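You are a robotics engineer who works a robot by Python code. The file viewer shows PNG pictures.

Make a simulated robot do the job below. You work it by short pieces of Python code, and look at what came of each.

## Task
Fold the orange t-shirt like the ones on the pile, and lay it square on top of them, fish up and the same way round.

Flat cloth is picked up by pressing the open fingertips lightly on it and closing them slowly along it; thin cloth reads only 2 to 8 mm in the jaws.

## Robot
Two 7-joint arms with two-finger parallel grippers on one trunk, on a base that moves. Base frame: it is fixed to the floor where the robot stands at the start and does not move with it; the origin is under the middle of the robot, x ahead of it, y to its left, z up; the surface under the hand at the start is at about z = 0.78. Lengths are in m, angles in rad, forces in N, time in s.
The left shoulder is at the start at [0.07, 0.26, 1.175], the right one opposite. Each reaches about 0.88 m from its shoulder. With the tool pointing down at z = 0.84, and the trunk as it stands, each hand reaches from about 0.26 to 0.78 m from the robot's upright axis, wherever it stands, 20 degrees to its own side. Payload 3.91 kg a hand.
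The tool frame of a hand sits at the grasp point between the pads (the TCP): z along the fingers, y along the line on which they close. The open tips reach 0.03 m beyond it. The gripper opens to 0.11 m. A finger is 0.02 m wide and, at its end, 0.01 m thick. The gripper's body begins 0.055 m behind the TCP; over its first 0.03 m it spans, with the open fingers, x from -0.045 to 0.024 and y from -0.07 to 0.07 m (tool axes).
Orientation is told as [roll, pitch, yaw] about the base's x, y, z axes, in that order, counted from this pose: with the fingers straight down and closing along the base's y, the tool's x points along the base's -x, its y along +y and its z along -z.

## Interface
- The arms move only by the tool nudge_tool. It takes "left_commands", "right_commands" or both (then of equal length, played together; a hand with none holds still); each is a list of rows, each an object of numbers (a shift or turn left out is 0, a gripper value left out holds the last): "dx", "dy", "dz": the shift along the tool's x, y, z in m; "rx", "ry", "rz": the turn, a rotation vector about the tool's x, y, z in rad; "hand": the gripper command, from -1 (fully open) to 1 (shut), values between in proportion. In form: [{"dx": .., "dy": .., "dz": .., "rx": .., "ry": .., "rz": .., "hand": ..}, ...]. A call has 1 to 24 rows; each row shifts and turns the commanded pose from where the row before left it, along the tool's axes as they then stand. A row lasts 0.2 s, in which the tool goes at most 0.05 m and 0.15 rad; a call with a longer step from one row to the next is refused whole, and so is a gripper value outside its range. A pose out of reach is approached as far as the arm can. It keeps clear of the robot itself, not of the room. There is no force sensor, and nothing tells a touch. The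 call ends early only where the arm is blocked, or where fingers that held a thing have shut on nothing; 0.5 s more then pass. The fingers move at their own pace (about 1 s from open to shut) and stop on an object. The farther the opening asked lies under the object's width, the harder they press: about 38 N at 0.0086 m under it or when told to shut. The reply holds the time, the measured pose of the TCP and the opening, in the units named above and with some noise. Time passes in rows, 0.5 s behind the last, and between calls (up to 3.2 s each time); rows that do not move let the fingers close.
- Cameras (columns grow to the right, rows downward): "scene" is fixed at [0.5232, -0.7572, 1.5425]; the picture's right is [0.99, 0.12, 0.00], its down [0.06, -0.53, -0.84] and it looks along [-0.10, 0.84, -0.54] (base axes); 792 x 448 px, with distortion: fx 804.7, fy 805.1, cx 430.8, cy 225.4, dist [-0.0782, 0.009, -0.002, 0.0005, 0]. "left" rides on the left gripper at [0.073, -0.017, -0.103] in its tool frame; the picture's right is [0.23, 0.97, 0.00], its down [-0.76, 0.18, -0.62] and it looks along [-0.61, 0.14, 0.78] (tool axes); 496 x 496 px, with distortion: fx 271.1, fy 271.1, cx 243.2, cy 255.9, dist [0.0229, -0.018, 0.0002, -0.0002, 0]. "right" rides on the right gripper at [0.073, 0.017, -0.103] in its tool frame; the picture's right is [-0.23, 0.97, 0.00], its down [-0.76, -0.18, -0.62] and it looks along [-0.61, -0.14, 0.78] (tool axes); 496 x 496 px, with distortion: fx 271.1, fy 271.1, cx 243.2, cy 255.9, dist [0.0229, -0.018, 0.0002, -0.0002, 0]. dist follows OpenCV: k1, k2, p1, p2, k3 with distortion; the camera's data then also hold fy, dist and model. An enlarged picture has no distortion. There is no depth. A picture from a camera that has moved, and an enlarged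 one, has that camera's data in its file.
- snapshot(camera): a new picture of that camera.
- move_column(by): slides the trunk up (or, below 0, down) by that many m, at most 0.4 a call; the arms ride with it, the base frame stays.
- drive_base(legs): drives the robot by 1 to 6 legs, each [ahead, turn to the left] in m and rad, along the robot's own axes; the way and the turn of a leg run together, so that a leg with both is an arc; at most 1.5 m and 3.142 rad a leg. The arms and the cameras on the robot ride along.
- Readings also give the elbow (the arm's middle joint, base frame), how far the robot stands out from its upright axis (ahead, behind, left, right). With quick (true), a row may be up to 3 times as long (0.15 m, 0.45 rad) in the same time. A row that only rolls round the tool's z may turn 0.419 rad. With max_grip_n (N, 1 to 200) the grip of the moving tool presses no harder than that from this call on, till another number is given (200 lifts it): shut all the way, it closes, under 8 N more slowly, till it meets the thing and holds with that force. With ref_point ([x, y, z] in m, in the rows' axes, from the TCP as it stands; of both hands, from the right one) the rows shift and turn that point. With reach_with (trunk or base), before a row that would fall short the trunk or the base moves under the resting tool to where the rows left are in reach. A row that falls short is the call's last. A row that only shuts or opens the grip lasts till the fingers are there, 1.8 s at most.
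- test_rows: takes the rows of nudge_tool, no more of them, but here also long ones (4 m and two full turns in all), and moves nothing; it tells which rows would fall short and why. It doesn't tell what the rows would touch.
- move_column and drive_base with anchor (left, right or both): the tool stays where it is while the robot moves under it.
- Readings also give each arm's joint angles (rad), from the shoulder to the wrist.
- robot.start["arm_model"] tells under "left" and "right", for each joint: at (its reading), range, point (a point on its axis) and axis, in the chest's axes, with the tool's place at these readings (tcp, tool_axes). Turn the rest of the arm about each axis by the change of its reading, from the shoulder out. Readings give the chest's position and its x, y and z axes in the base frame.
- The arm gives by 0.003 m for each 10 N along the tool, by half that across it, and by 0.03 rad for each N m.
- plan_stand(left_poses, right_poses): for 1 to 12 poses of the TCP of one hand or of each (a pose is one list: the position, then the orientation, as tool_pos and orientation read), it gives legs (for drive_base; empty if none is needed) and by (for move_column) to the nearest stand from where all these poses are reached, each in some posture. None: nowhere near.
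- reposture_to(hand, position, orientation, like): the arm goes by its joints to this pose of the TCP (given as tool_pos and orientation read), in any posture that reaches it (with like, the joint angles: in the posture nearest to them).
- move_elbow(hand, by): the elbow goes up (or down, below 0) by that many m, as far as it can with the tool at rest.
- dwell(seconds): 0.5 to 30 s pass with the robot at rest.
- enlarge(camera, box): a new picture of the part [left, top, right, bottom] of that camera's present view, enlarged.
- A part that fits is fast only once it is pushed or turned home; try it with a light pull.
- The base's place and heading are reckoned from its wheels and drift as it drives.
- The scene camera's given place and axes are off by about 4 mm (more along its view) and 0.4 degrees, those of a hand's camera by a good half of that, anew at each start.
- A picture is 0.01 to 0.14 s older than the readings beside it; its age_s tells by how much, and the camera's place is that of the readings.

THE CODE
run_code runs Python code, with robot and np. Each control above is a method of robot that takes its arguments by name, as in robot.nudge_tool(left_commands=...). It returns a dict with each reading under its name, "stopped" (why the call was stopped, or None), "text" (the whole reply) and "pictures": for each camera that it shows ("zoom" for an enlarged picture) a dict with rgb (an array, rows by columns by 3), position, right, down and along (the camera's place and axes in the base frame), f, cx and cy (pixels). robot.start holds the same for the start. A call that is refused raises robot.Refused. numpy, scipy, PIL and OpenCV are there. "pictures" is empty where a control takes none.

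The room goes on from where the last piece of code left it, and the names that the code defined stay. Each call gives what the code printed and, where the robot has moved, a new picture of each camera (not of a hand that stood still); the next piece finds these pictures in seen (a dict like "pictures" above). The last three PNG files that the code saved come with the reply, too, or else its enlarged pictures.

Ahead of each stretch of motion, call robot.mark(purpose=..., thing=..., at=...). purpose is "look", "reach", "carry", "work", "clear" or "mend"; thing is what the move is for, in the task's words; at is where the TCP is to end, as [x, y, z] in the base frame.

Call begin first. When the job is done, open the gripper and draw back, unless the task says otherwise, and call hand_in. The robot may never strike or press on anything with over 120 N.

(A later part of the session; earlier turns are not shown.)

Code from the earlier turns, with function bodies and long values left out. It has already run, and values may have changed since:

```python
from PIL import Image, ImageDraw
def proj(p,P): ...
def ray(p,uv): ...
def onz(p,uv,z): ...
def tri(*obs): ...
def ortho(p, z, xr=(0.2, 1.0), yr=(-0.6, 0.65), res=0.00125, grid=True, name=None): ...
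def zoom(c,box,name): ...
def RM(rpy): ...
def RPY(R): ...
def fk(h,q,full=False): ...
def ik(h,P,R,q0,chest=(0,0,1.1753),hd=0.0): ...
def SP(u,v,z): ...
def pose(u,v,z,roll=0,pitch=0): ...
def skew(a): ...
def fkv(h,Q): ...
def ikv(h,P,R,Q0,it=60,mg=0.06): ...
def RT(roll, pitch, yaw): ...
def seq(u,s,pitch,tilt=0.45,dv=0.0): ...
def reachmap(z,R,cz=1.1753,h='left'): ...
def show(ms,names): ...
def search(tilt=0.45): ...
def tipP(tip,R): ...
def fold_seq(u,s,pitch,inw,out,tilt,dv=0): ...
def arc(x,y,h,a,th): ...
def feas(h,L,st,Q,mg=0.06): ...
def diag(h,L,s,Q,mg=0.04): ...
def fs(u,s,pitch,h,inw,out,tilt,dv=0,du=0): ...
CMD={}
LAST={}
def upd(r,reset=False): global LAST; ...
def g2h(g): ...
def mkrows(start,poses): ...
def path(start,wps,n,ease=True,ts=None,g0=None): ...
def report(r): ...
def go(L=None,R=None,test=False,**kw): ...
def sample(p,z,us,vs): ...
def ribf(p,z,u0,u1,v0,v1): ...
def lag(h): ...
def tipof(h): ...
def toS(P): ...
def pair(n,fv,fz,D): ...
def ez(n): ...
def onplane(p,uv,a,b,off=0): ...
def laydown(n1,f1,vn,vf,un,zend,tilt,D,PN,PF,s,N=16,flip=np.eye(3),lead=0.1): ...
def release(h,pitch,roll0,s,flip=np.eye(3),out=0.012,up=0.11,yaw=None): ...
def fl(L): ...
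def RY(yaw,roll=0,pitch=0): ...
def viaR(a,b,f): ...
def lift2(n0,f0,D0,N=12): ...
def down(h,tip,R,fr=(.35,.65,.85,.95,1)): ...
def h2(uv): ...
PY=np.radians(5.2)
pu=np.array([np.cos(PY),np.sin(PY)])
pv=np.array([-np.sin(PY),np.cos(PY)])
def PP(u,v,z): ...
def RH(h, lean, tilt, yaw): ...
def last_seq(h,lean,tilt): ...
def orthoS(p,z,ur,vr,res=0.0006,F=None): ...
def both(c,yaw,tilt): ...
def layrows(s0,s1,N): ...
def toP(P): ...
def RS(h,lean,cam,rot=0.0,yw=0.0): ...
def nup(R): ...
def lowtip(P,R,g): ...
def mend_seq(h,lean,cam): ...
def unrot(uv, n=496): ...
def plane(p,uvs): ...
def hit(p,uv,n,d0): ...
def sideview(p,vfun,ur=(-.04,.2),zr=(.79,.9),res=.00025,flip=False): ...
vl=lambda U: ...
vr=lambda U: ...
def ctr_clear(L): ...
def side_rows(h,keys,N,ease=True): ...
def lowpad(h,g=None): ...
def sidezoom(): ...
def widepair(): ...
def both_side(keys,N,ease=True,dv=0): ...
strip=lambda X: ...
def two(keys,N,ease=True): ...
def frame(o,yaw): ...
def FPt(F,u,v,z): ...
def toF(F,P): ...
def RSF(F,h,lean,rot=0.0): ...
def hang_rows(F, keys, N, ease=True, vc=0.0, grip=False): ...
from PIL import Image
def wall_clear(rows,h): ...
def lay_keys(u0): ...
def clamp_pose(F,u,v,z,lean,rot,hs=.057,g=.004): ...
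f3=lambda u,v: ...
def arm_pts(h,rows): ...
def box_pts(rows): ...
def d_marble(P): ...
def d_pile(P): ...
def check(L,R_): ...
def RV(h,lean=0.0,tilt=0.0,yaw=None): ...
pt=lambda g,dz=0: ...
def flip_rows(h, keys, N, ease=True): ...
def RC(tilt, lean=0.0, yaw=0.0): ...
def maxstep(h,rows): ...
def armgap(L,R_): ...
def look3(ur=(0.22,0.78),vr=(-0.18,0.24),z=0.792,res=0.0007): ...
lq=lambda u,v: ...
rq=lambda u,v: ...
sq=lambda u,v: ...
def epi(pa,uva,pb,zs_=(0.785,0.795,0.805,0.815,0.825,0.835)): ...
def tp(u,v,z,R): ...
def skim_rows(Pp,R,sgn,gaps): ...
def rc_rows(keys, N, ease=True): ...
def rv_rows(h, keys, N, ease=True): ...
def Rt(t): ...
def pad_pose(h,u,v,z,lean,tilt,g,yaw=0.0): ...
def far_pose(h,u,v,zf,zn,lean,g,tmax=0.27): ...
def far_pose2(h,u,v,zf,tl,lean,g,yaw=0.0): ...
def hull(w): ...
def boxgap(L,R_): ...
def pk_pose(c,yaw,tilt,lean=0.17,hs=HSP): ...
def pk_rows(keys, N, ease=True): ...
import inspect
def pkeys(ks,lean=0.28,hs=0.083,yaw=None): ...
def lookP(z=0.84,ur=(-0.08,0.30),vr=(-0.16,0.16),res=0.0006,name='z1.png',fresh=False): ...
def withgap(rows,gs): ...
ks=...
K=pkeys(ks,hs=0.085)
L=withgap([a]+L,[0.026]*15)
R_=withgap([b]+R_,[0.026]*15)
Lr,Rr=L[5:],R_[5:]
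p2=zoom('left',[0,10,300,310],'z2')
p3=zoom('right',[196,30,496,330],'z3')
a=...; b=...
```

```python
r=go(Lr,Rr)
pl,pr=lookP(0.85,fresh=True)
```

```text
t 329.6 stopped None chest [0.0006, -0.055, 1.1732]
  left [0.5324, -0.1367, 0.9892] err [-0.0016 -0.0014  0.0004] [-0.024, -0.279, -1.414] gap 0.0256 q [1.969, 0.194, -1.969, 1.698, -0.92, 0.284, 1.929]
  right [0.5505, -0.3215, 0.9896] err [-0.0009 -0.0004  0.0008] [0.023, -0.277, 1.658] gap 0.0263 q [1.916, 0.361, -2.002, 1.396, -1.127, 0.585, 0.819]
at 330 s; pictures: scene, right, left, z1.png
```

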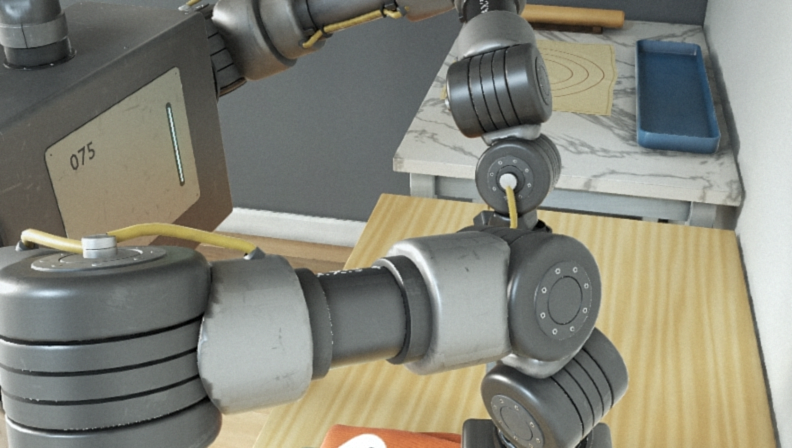

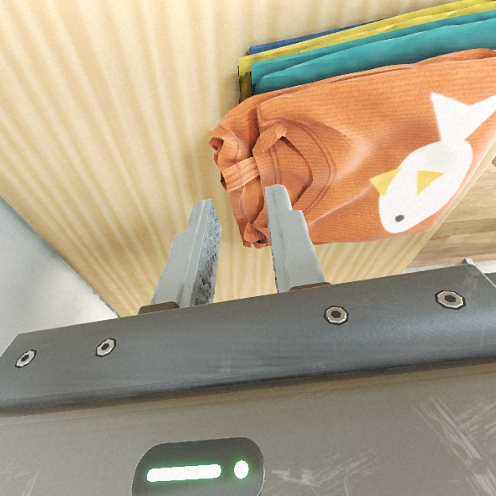

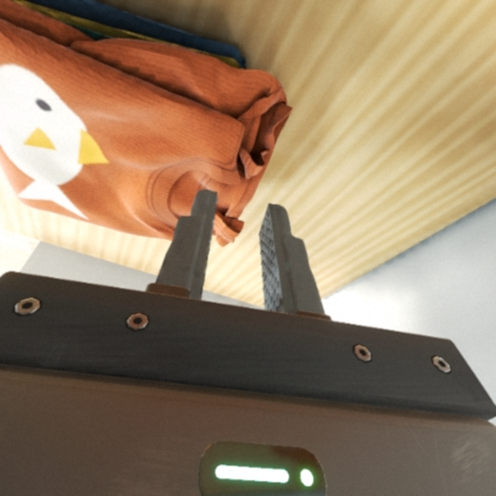

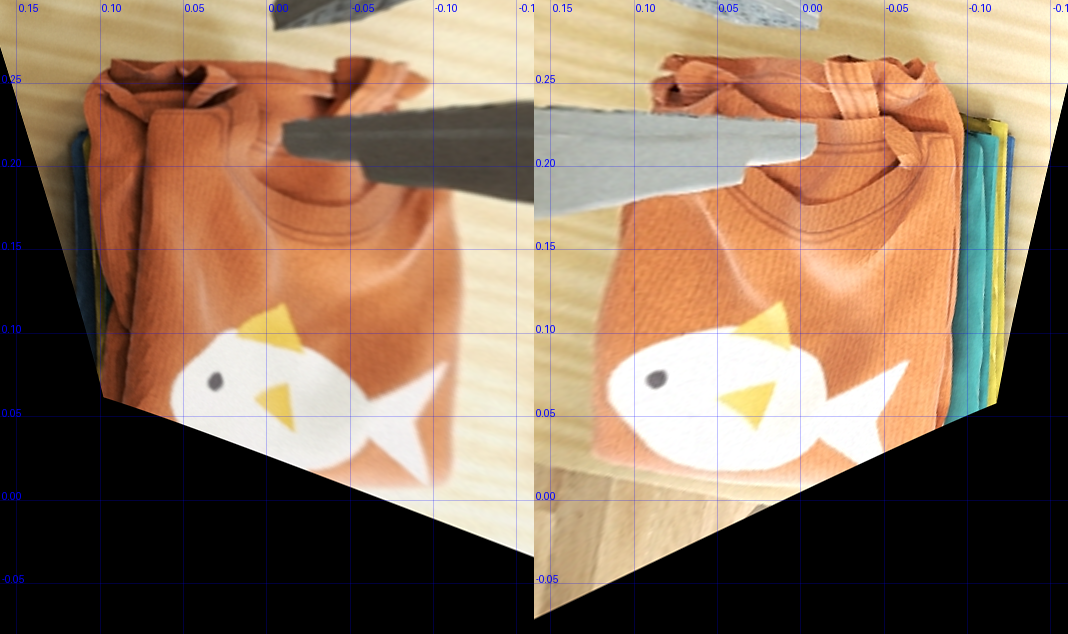

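```python
p2=zoom('left',[60,10,310,260],'z2');p3=zoom('right',[190,40,410,260],'z3');p1=zoom('scene',[300,400,480,448],'z1')
```

```text
at 330 s; pictures: z2.png, z3.png, z1.png
```

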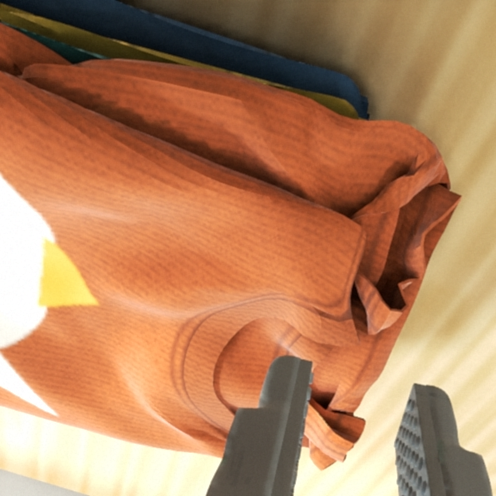

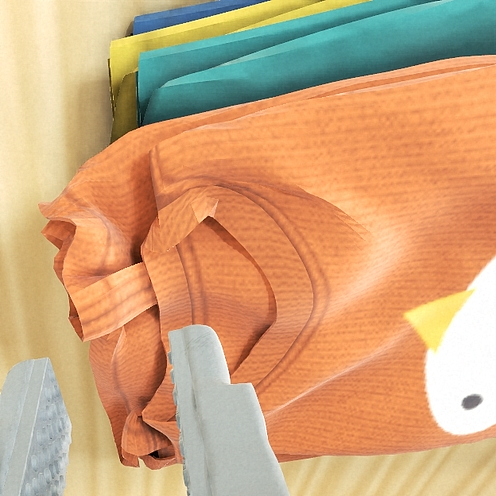

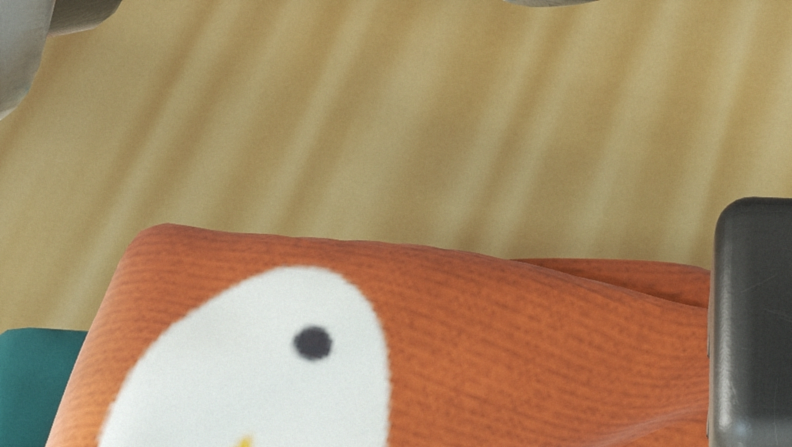

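```python
def show_epi(pa,pb,pts,name,zs=(0.82,0.90)):
    Ia=Image.fromarray(pa['rgb']).resize((992,992),Image.BICUBIC);Ib=Image.fromarray(pb['rgb']).resize((992,992),Image.BICUBIC)
    Da,Db=ImageDraw.Draw(Ia),ImageDraw.Draw(Ib)
    for i,a in enumerate(pts):
        Da.ellipse([2*a[0]-3,2*a[1]-3,2*a[0]+3,2*a[1]+3],outline=(0,0,255));Da.text((2*a[0]+5,2*a[1]),str(i),fill=(0,0,255))
        for z in np.arange(zs[0],zs[1]+1e-6,0.01):
            q=proj(pb,onz(pa,[a],z)[0]);Db.ellipse([2*q[0]-2,2*q[1]-2,2*q[0]+2,2*q[1]+2],fill=(0,0,255) if round(z*100)%5 else (0,255,0))
        Db.text((2*q[0]+5,2*q[1]),str(i),fill=(0,0,255))
    Image.fromarray(np.hstack([np.array(Ia),np.array(Ib)])).save(name)
show_epi(p2,p3,[(460,195),(362,228),(372,334),(365,421),(322,468),(98,305),(350,318),(216,375)],'z1.png')
```

```text
at 330 s; pictures: z1.png
```

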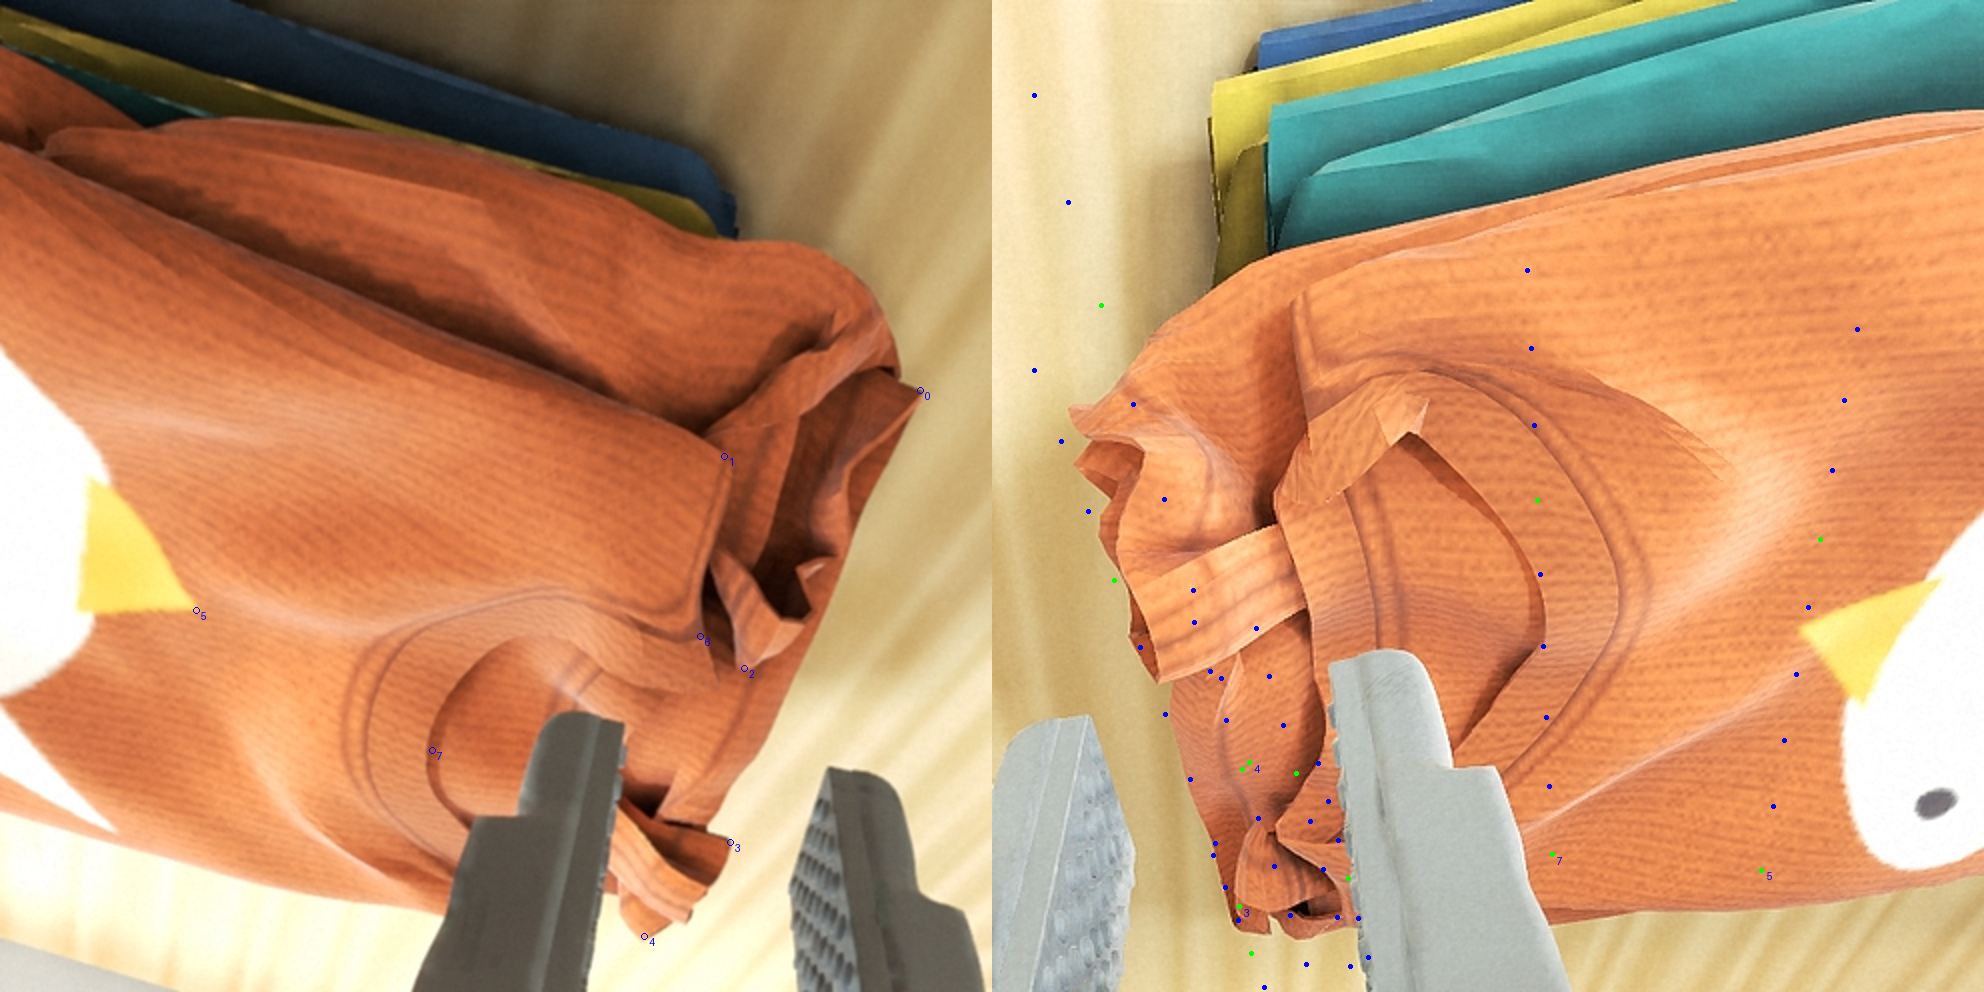

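```python
K=[tuple(PP(0.24,-0.004,0.96))+(PY,-0.02,0.28,0.085),tuple(PP(0.19,-0.004,1.0))+(PY,0.0,0.15,0.11),tuple(PP(0.10,-0.004,1.01))+(PY,0.0,0.0,0.13)]
L,R_=pk_rows(K,9)
L=withgap(L,list(np.linspace(0.026,0.06,9)));R_=withgap(R_,list(np.linspace(0.026,0.06,9)))
print(maxstep('left',L),maxstep('right',R_),ctr_clear(R_))
t=go(L,R_,test=True);check(L,R_)
```

```text
(np.float64(0.022), np.float64(0.041)) (np.float64(0.022), np.float64(0.041)) 0.327
every row is in reach
left: ik 0.0000 marble arm 0.500 box 0.598 | pile arm 0.226 box 0.209 | table arm 0.281 box 0.261 | wall 0.250
right: ik 0.0000 marble arm 0.832 box 0.799 | pile arm 0.227 box 0.211 | table arm 0.281 box 0.261 | wall 0.213
at 330 s; pictures: scene
```

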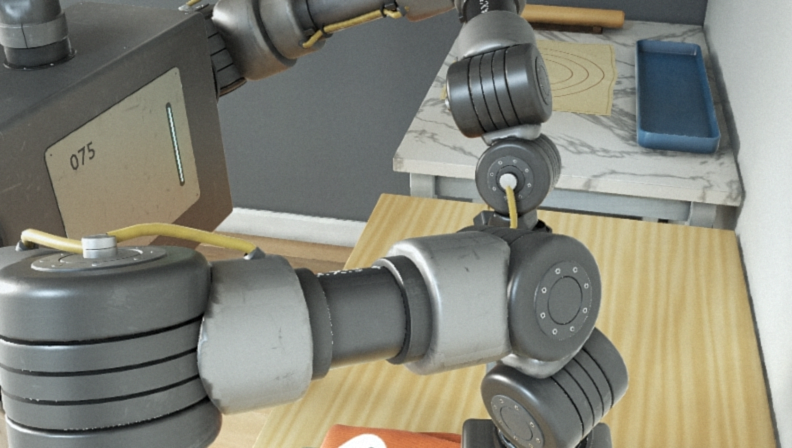

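```python
K=[tuple(PP(0.24,-0.004,0.96))+(PY,-0.02,0.28,0.085),tuple(PP(0.19,-0.004,1.015))+(PY,0.0,0.28,0.085),tuple(PP(0.11,-0.004,1.04))+(PY,0.0,0.28,0.085)]
L,R_=pk_rows(K,7)
L=withgap(L,list(np.linspace(0.03,0.06,7)));R_=withgap(R_,list(np.linspace(0.03,0.06,7)))
print(maxstep('left',L),maxstep('right',R_),ctr_clear(R_));check(L,R_)
robot.mark(purpose='clear',thing='orange t-shirt',at=[float(x) for x in np.round(R_[-1][0],3)])
r=go(L,R_)
pl,pr=lookP(0.855,fresh=True)
p2=zoom('left',[90,10,390,310],'z2');p3=zoom('right',[90,10,390,310],'z3')
```

```text
(np.float64(0.028), np.float64(0.008)) (np.float64(0.028), np.float64(0.008)) 0.329
left: ik 0.0000 marble arm 0.499 box 0.602 | pile arm 0.230 box 0.212 | table arm 0.285 box 0.265 | wall 0.251
right: ik 0.0000 marble arm 0.832 box 0.798 | pile arm 0.231 box 0.214 | table arm 0.285 box 0.265 | wall 0.214
t 331.6 stopped None chest [0.0011, -0.0549, 1.1735]
  left [0.4022, -0.1483, 1.0694] err [-0.0018 -0.0011  0.0006] [0.002, -0.281, -1.417] gap 0.0598 q [2.161, 0.155, -1.751, 2.073, -0.99, 0.271, 2.377]
  right [0.4215, -0.3339, 1.0691] err [ 0.0001 -0.001   0.0003] [0.002, -0.284, 1.66] gap 0.0598 q [2.103, 0.658, -1.829, 1.986, -1.194, 0.548, 1.14]
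at 332 s; pictures: scene, right, left, z1.png, z2.png, z3.png
```

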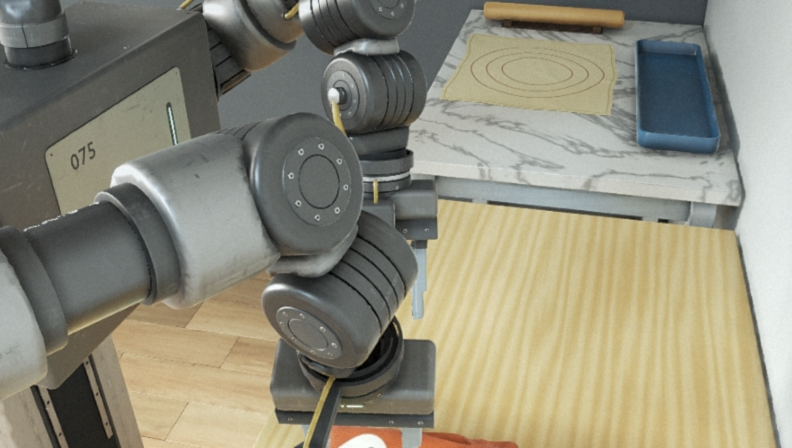

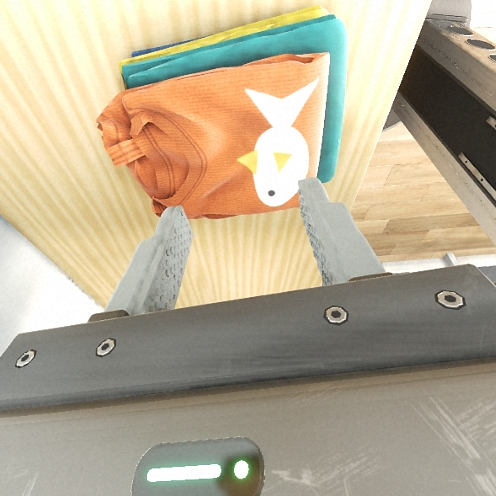

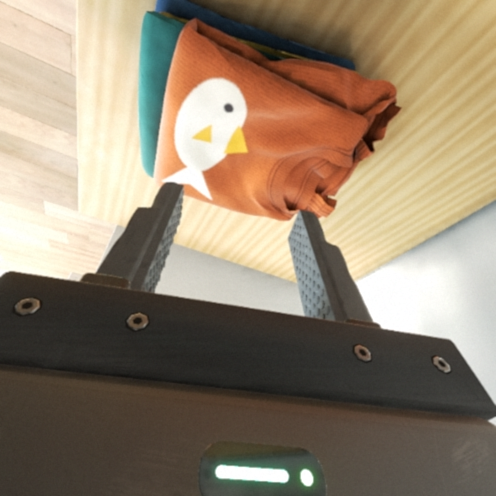

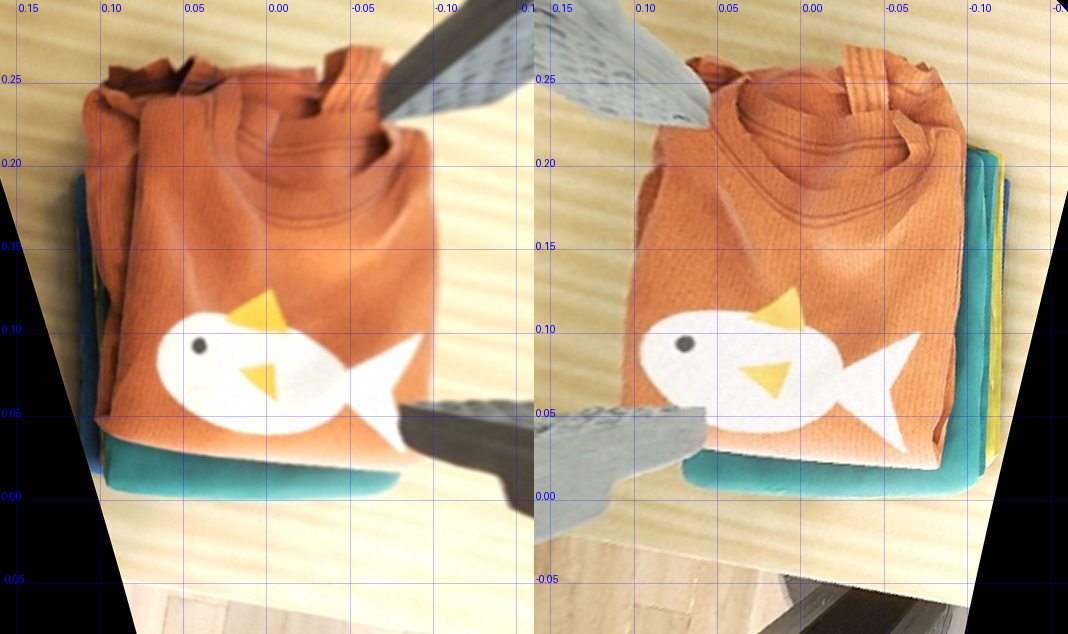

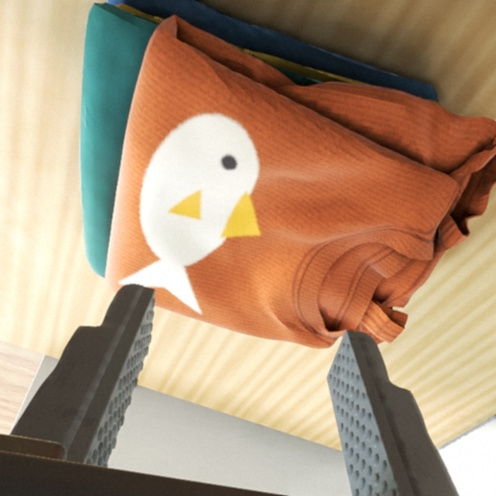

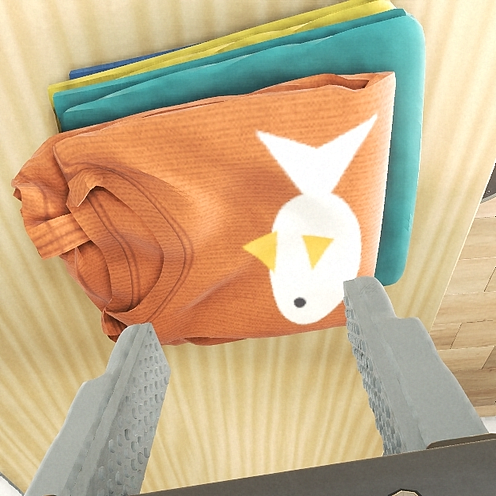

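```python
for n,a,b in (('eye',(228,162),(300,302)),('fin tip',(259,236),(243,247)),('side fin rear top',(201,190),(303,236)),('tail up',(201,313),(256,131)),('tail low',(118,283),(378,114))):
    X,e=tri((p2,a),(p3,b));print(n,np.round(toP(X),3),np.round(e,1))
show_epi(p2,p3,[(172,17),(150,42),(107,277),(84,50),(103,276),(456,182),(496,120)],'z1.png')
```

```text
eye [0.093 0.051 0.876] [1.1 0.9]
fin tip [0.126 0.    0.861] [0.6 0.6]
side fin rear top [0.081 0.013 0.847] [2.1 1.9]
tail up [ 0.1   -0.078  0.87 ] [0.4 0.7]
tail low [ 0.031 -0.069  0.87 ] [0.  0.1]
at 332 s; pictures: z1.png
```

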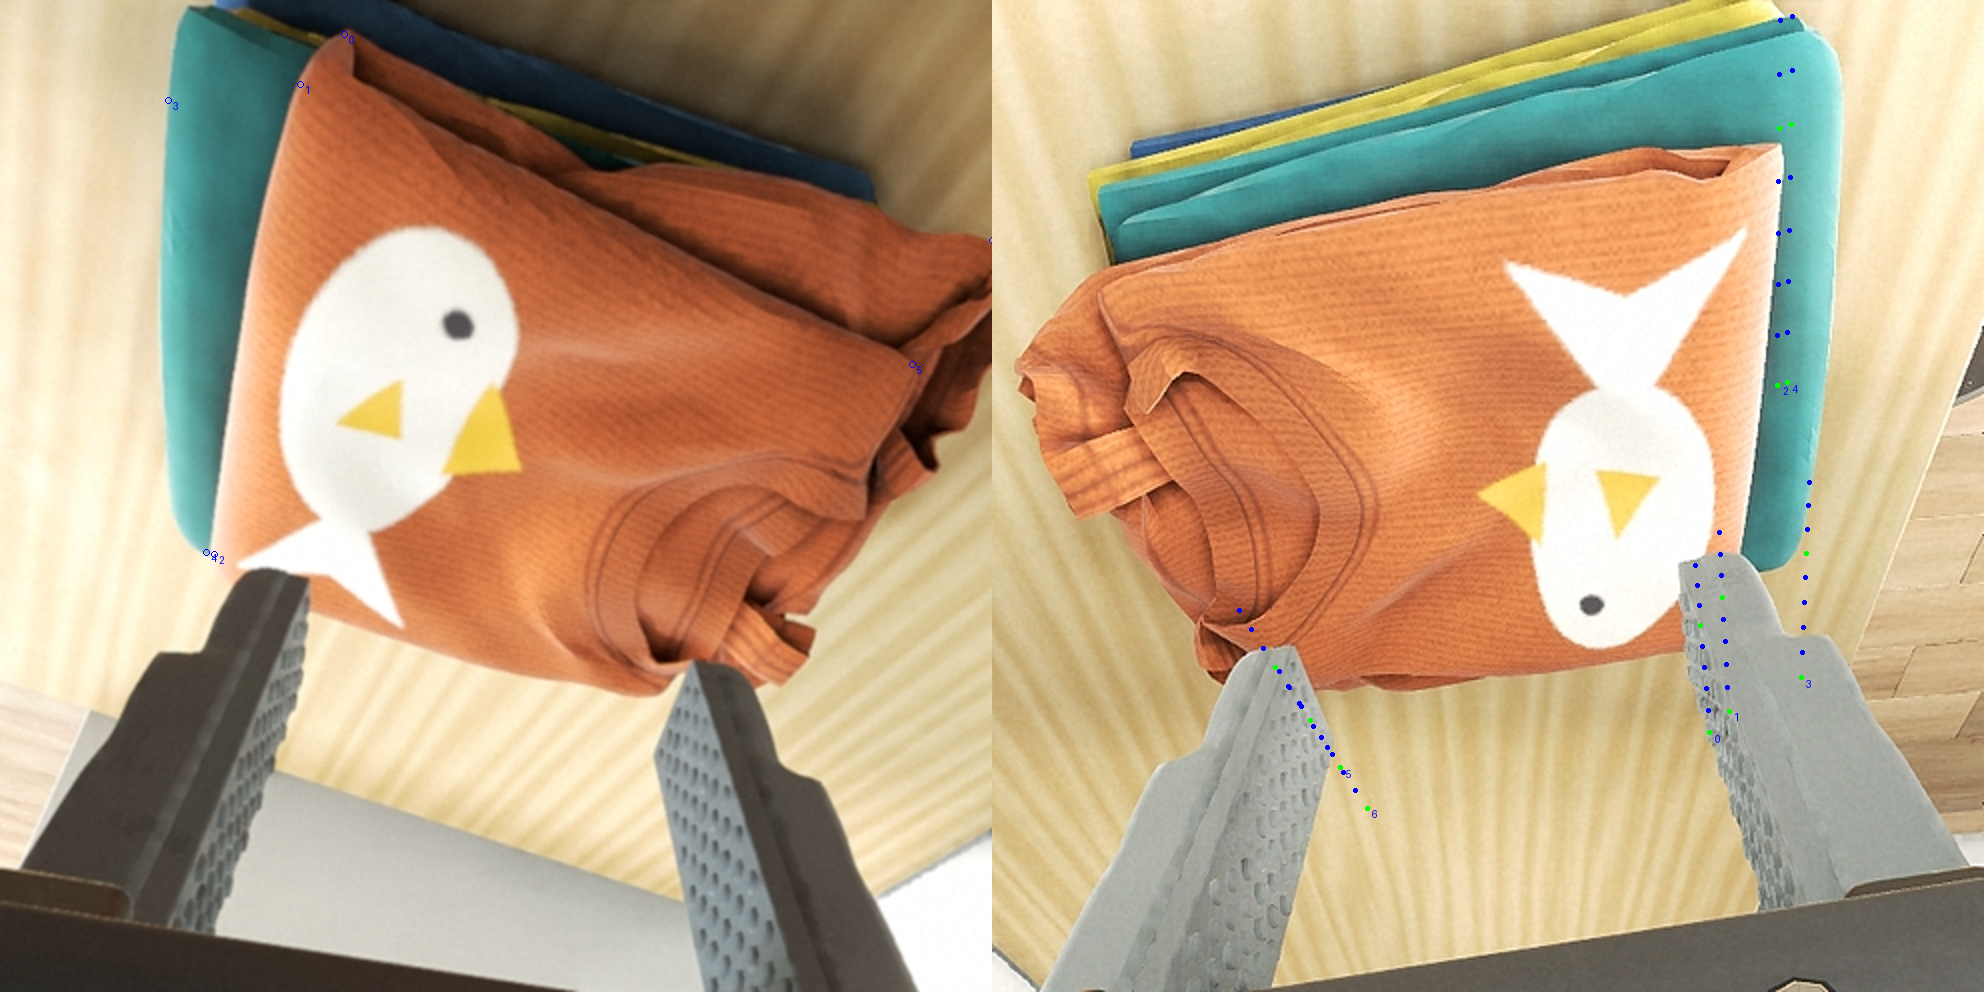

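```python
pu3=np.r_[pu,0];pv3=np.r_[pv,0]
def farP(h,u,v,z,lean,tilt,g,yaw=0.0,gc=None):
    """pose with the far finger's pad tip at pile (u,v,z)"""
    R=RH(h,lean,tilt,PY+yaw);sg=np.sign(R[:,1]@pu3)
    return (tipP(PP(u,v,z)-sg*R[:,1]*g/2,R),R,g if gc is None else gc)
def lowpts(p,g):
    R=p[1];t=p[0]+0.03*R[:,2];sg=np.sign(R[:,1]@pu3);o=[]
    for s in (-sg,sg):
        c=[t+s*R[:,1]*(g/2+k)+j*R[:,0] for k in (0,0.01) for j in (-0.01,0.01)]
        o.append(np.round(toP(min(c,key=lambda x:x[2])),4))
    return o
GP={'left':(0.054,0.070,-0.09),'right':(0.042,-0.058,-0.07)}
LN=0.15
A={}
for h in GP:
    u,v,yw=GP[h]
    pre=farP(h,u,v,0.90,LN,0.10,0.06,yw);dn=farP(h,u,v,0.848,LN,0.10,0.06,yw)
    A[h]=path(CMD[h],[farP(h,u+0.02,v+(0.005 if h=='left' else -0.01),0.97,0.2,0.06,0.06,yw*0.6),pre,dn],11,g0=0.06)
    print(h,lowpts(dn,0.06),maxstep(h,A[h]))
L,R_=A['left'],A['right']
Lx=L+[farP('left',0.054,0.07,0.845,LN,0.3,0.008,-0.09),farP('left',0.019,0.059,0.851,LN,0.5,0.008,0.0)]
Rx=R_+[farP('right',0.042,-0.058,0.845,LN,0.3,0.008,-0.07),farP('right',0.020,-0.069,0.851,LN,0.5,0.008,0.0)]
t=go(Lx,Rx,test=True);check(Lx,Rx);print(ctr_clear(Rx))
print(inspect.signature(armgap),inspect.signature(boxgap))
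```

```text
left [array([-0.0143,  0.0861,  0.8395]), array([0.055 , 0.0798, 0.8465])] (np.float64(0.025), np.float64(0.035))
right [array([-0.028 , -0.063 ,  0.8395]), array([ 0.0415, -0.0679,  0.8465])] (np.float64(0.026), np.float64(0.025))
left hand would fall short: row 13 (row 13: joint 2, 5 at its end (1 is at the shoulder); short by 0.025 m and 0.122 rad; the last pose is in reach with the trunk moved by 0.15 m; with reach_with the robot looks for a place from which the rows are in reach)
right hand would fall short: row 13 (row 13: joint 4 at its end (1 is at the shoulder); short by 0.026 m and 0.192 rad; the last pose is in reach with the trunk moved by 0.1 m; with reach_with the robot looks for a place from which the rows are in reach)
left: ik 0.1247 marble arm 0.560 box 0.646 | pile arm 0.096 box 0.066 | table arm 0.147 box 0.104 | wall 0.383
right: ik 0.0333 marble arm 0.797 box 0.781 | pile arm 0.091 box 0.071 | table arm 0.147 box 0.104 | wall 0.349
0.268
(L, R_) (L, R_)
at 332 s; pictures: scene
```

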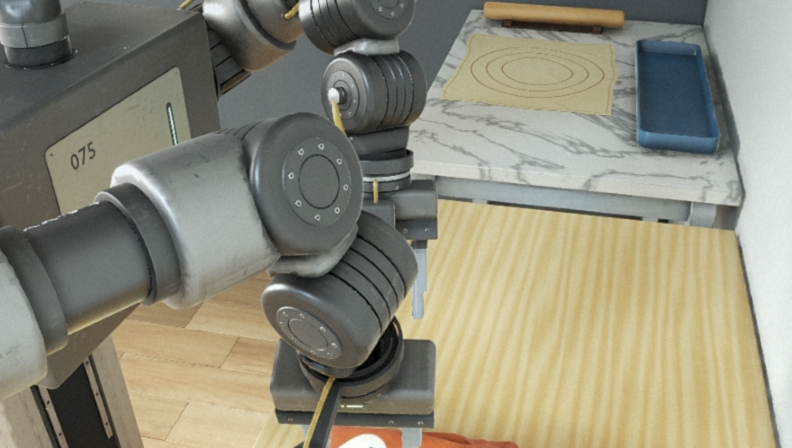

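```python
for tl in (0.25,0.18):
    Lx=L+[farP('left',0.054,0.07,0.845,LN,tl,0.008,-0.09),farP('left',0.019,0.059,0.851,LN,tl,0.008,0.0),farP('left',0.005,0.059,0.86,LN,tl-0.1,0.02,0.0)]
    Rx=R_+[farP('right',0.042,-0.058,0.845,LN,tl,0.008,-0.07),farP('right',0.020,-0.069,0.851,LN,tl,0.008,0.0),farP('right',0.005,-0.069,0.86,LN,tl-0.1,0.02,0.0)]
    t=go(Lx,Rx,test=True);check(Lx,Rx);print(armgap(Lx,Rx),boxgap(Lx,Rx))
```

```text
right hand would fall short: row 14 (row 14: joint 3, 4 at its end (1 is at the shoulder); short by 0.022 m and 0.105 rad; the last pose is in reach with the trunk moved by 0.05 m; with reach_with the robot looks for a place from which the rows are in reach)
left: ik 0.0000 marble arm 0.560 box 0.646 | pile arm 0.100 box 0.070 | table arm 0.156 box 0.123 | wall 0.383
right: ik 0.0072 marble arm 0.797 box 0.780 | pile arm 0.100 box 0.074 | table arm 0.156 box 0.123 | wall 0.349
{'arm': np.float64(0.073), 'box': np.float64(0.063), 'camL': np.float64(0.176), 'camR': np.float64(0.177), 'boxarm': np.float64(0.082)} 0.057
every row is in reach
left: ik 0.0000 marble arm 0.560 box 0.645 | pile arm 0.102 box 0.075 | table arm 0.158 box 0.129 | wall 0.383
right: ik 0.0000 marble arm 0.796 box 0.779 | pile arm 0.102 box 0.078 | table arm 0.158 box 0.129 | wall 0.349
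{'arm': np.float64(0.073), 'box': np.float64(0.063), 'camL': np.float64(0.176), 'camR': np.float64(0.177), 'boxarm': np.float64(0.082)} 0.056
at 332 s; pictures: scene
```

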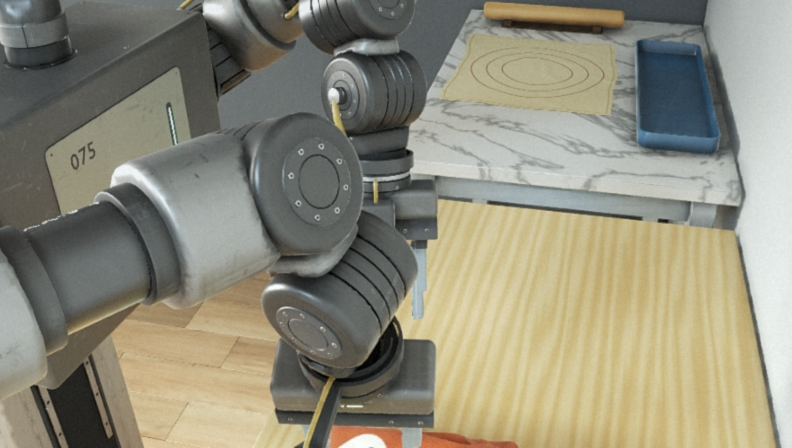

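```python
robot.mark(purpose='mend',thing='orange t-shirt',at=[float(x) for x in np.round(R_[-1][0],3)])
r=go(L,R_)
p2=zoom('left',[60,60,400,400],'z2');p3=zoom('right',[90,60,430,400],'z3')
```

```text
t 334.2 stopped None chest [-0.0004, -0.0546, 1.1734]
  left [0.3158, -0.168, 0.8771] err [-0.0018 -0.0011  0.0026] [0.108, -0.148, -1.59] gap 0.0601 q [1.869, -0.253, -1.995, 2.128, -0.995, -0.185, 2.501]
  right [0.3168, -0.3058, 0.8765] err [-0.0006 -0.0007  0.002 ] [-0.112, -0.15, 1.609] gap 0.0598 q [1.885, 0.501, -2.234, 2.459, -0.873, -0.304, 1.548]
at 334 s; pictures: scene, right, left, z2.png, z3.png
```

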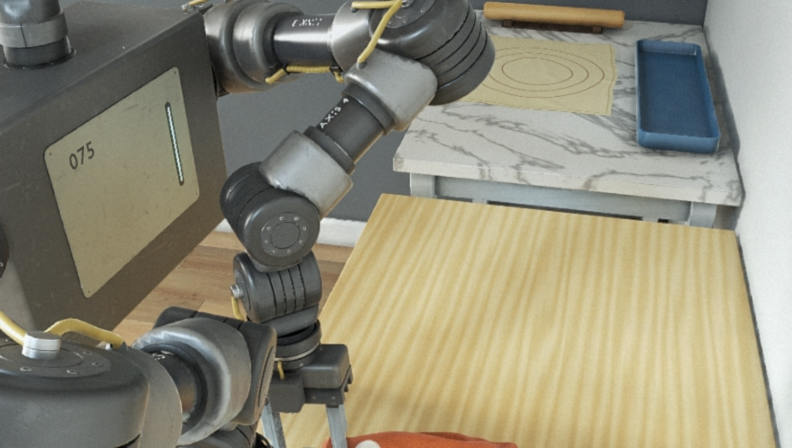

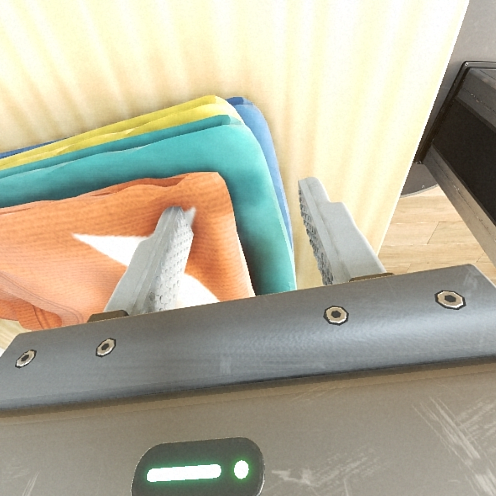

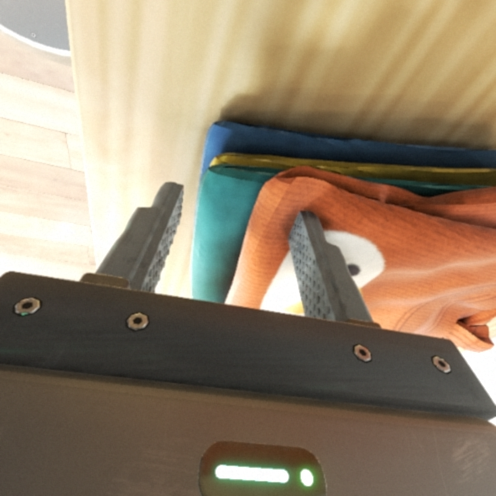

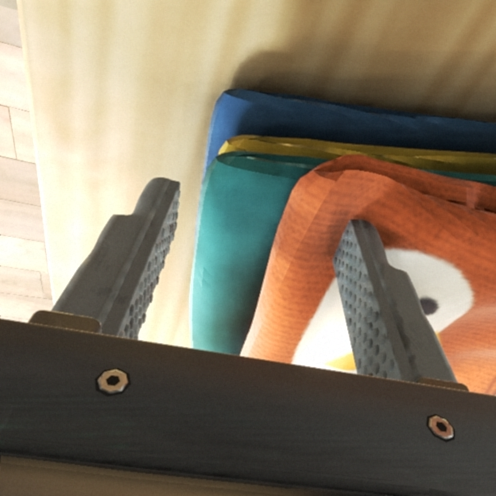

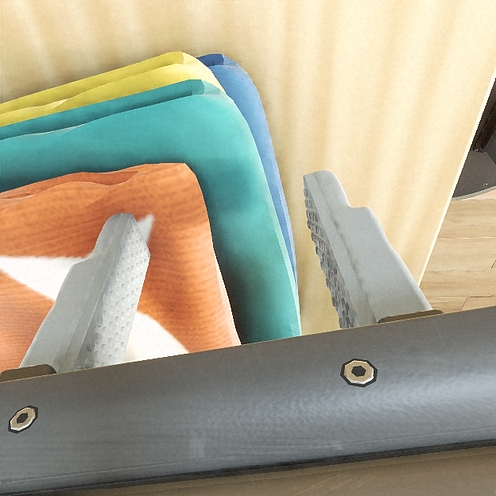

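```python
def skim(h,gs,tls,z,gcs):
    u,v,yw=GP[h];return [farP(h,u,v,z,LN,t,g,yw,gc) for g,t,gc in zip(gs,tls,gcs)]
gs=[0.056,0.050,0.044,0.038,0.032,0.030];gcs=[0.052,0.046,0.040,0.034,0.030,0.030];tls=[0.12,0.14,0.165,0.195,0.225,0.235]
L=skim('left',gs,tls,0.8475,gcs);R_=skim('right',gs,tls,0.8475,gcs)
for p,g in zip(R_,gs): print(lowpts(p,g))
t=go(L,R_,test=True)
if 'every row' in t['text']:
    r=go(L,R_)
    p2=zoom('left',[100,100,340,340],'z2');p3=zoom('right',[140,100,380,340],'z3')
```

```text
[array([-0.0239, -0.0633,  0.8381]), array([ 0.0415, -0.0679,  0.846 ])]
[array([-0.0178, -0.0637,  0.8376]), array([ 0.0415, -0.0679,  0.846 ])]
[array([-0.0116, -0.0642,  0.8372]), array([ 0.0416, -0.0679,  0.846 ])]
[array([-0.0054, -0.0646,  0.8367]), array([ 0.0416, -0.0679,  0.846 ])]
[array([ 8.000e-04, -6.500e-02,  8.367e-01]), array([ 0.0416, -0.0679,  0.846 ])]
[array([ 0.0029, -0.0652,  0.8367]), array([ 0.0417, -0.0679,  0.846 ])]
every row is in reach
t 335.7 stopped None chest [-0.0004, -0.0543, 1.1725]
  left [0.3259, -0.1676, 0.8755] err [-0.003  -0.0007  0.0026] [0.234, -0.147, -1.602] gap 0.0295 q [1.855, -0.305, -1.983, 2.142, -1.126, -0.272, 2.58]
  right [0.3272, -0.3054, 0.8744] err [-0.0015 -0.0005  0.0015] [-0.243, -0.143, 1.627] gap 0.0299 q [1.862, 0.496, -2.239, 2.498, -0.887, -0.482, 1.562]
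at 336 s; pictures: scene, right, left, z2.png, z3.png
```

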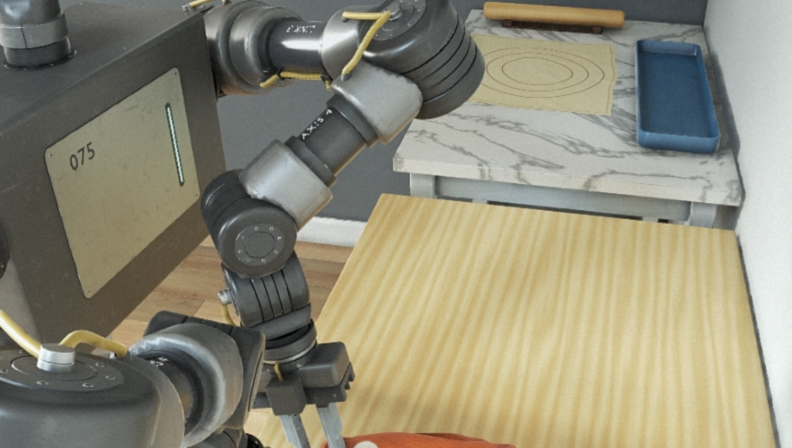

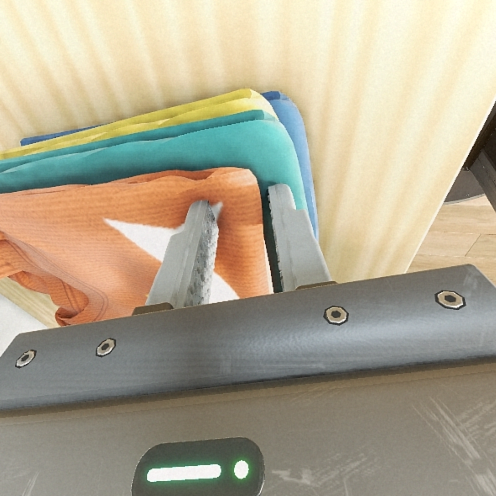

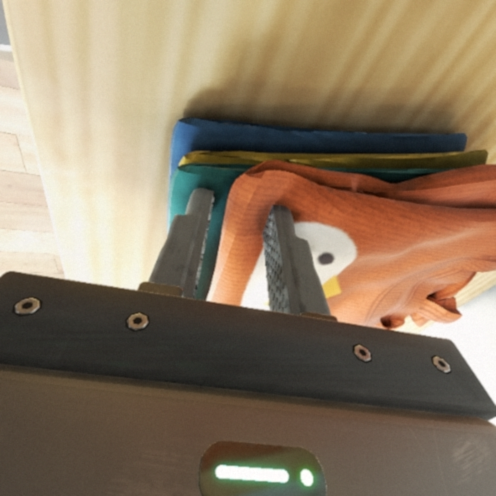

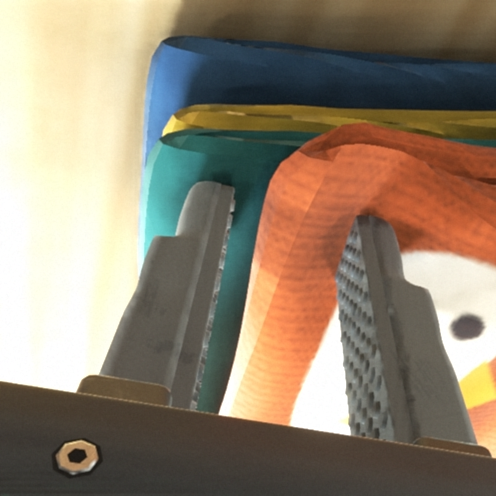

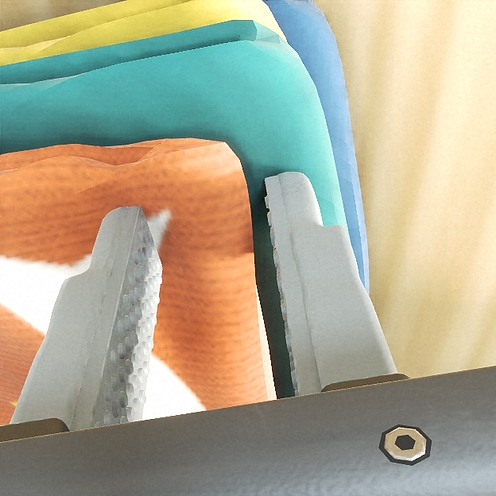

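```python
gs=[0.026,0.021,0.016,0.012,0.010,0.010];gcs=[0.023,0.018,0.013,0.009,0.0,0.0];zs=[0.8465,0.8455,0.845,0.845,0.8455,0.846]
def sk(h):
    u,v,yw=GP[h];return [farP(h,u-0.002*i/5,v,z,LN,0.225,g,yw,gc) for i,(g,z,gc) in enumerate(zip(gs,zs,gcs))]
L,R_=sk('left'),sk('right')
L.append(L[-1]);R_.append(R_[-1])
print(g2h(0.0))
t=go(L,R_,test=True)
if 'every row' in t['text']:
    r=go(L,R_)
    p2=zoom('left',[100,100,340,340],'z2');p3=zoom('right',[140,100,380,340],'z3')
```

```text
1.0
every row is in reach
t 342.2 stopped None chest [-0.0008, -0.0546, 1.1725]
  left [0.3335, -0.1691, 0.8781] err [-0.0034 -0.002   0.0043] [0.23, -0.148, -1.607] gap 0.0065 q [1.855, -0.281, -1.979, 2.126, -1.115, -0.262, 2.536]
  right [0.3357, -0.305, 0.8774] err [-0.001  -0.0001  0.0036] [-0.232, -0.141, 1.625] gap 0.0068 q [1.873, 0.497, -2.229, 2.466, -0.885, -0.435, 1.543]
at 342 s; pictures: scene, right, left, z2.png, z3.png
```

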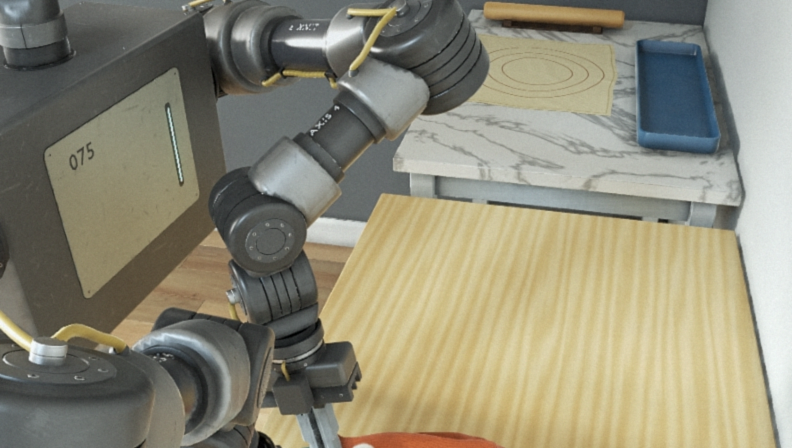

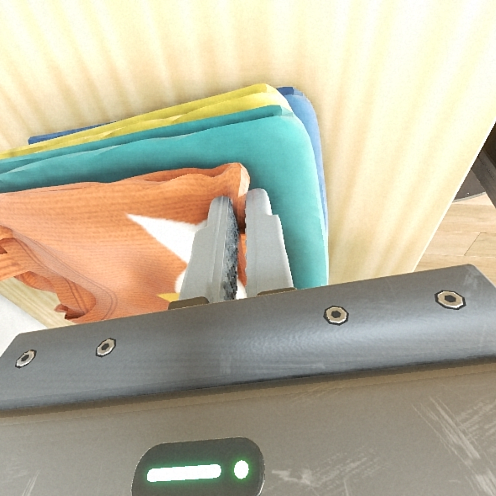

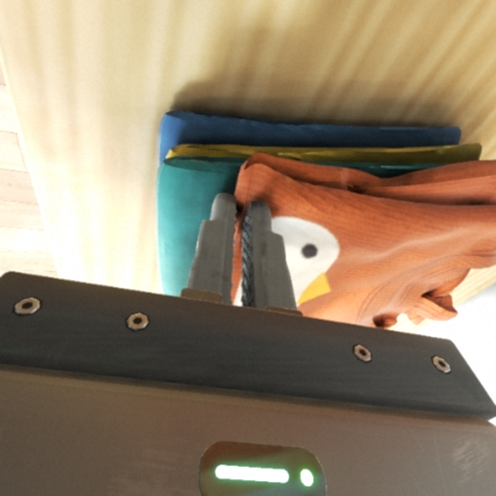

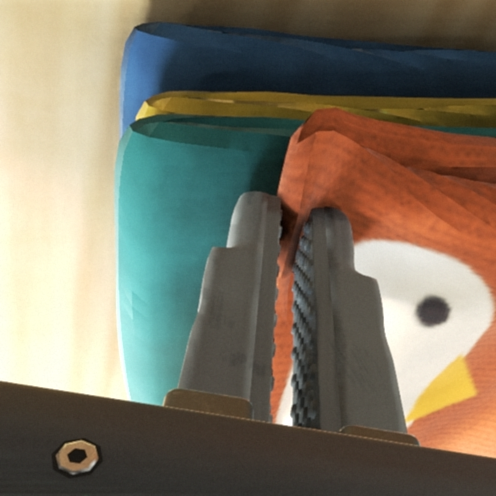

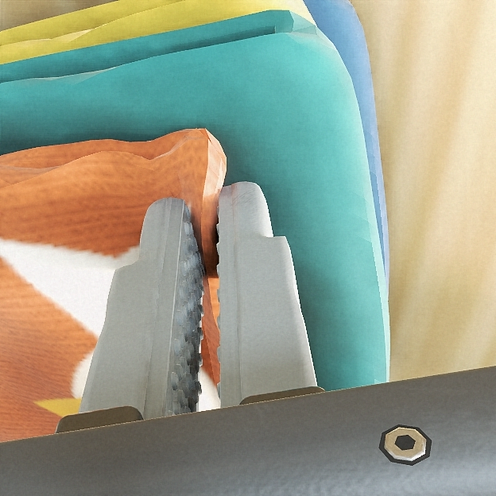

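```python
pl,pr=lookP(0.85,fresh=True)
for h in ('left','right'):
    P=np.array(LAST[h+'_tool_pos'])+0.03*RM(LAST[h+'_orientation'])[:,2];print(h,np.round(toP(P),4),np.round(toP(tipof(h)),4))
```

```text
left [0.0436 0.0687 0.8492] [0.0471 0.0704 0.8449]
right [ 0.0343 -0.0579  0.8485] [ 0.0351 -0.0577  0.8449]
at 342 s; pictures: z1.png
```

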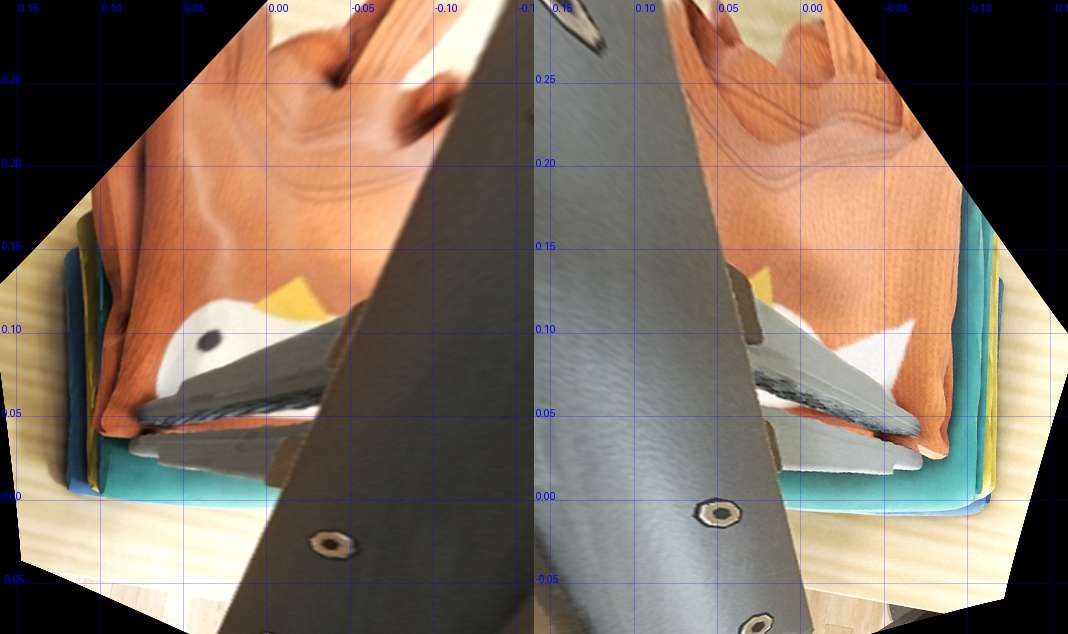

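```python
def ctrP(h,u,v,z,lean,tilt,yaw=0.0,g=None):
    R=RH(h,lean,tilt,PY+yaw);return (tipP(PP(u,v,z),R),R,g)
L=path(CMD['left'],[ctrP('left',0.042,0.069,0.853,LN,0.21,-0.08)[:2],ctrP('left',0.012,0.058,0.853,LN,0.12,0.0)[:2]],8)
R_=path(CMD['right'],[ctrP('right',0.032,-0.059,0.853,LN,0.21,-0.06)[:2],ctrP('right',0.013,-0.070,0.853,LN,0.12,0.01)[:2]],8)
t=go(L,R_,test=True)
if 'every row' in t['text']:
    r=go(L,R_)
    pl,pr=lookP(0.86,fresh=True)
```

```text
every row is in reach
t 344.2 stopped None chest [0.0008, -0.0548, 1.1725]
  left [0.3045, -0.1835, 0.8837] err [-0.0013 -0.0005  0.0013] [0.124, -0.152, -1.501] gap 0.0043 q [1.843, -0.304, -1.915, 2.103, -1.11, -0.175, 2.641]
  right [0.3193, -0.3201, 0.8826] err [ 0.0001 -0.0007  0.0002] [-0.126, -0.15, 1.691] gap 0.0061 q [1.901, 0.572, -2.222, 2.461, -0.885, -0.269, 1.408]
at 344 s; pictures: scene, right, left, z1.png
```

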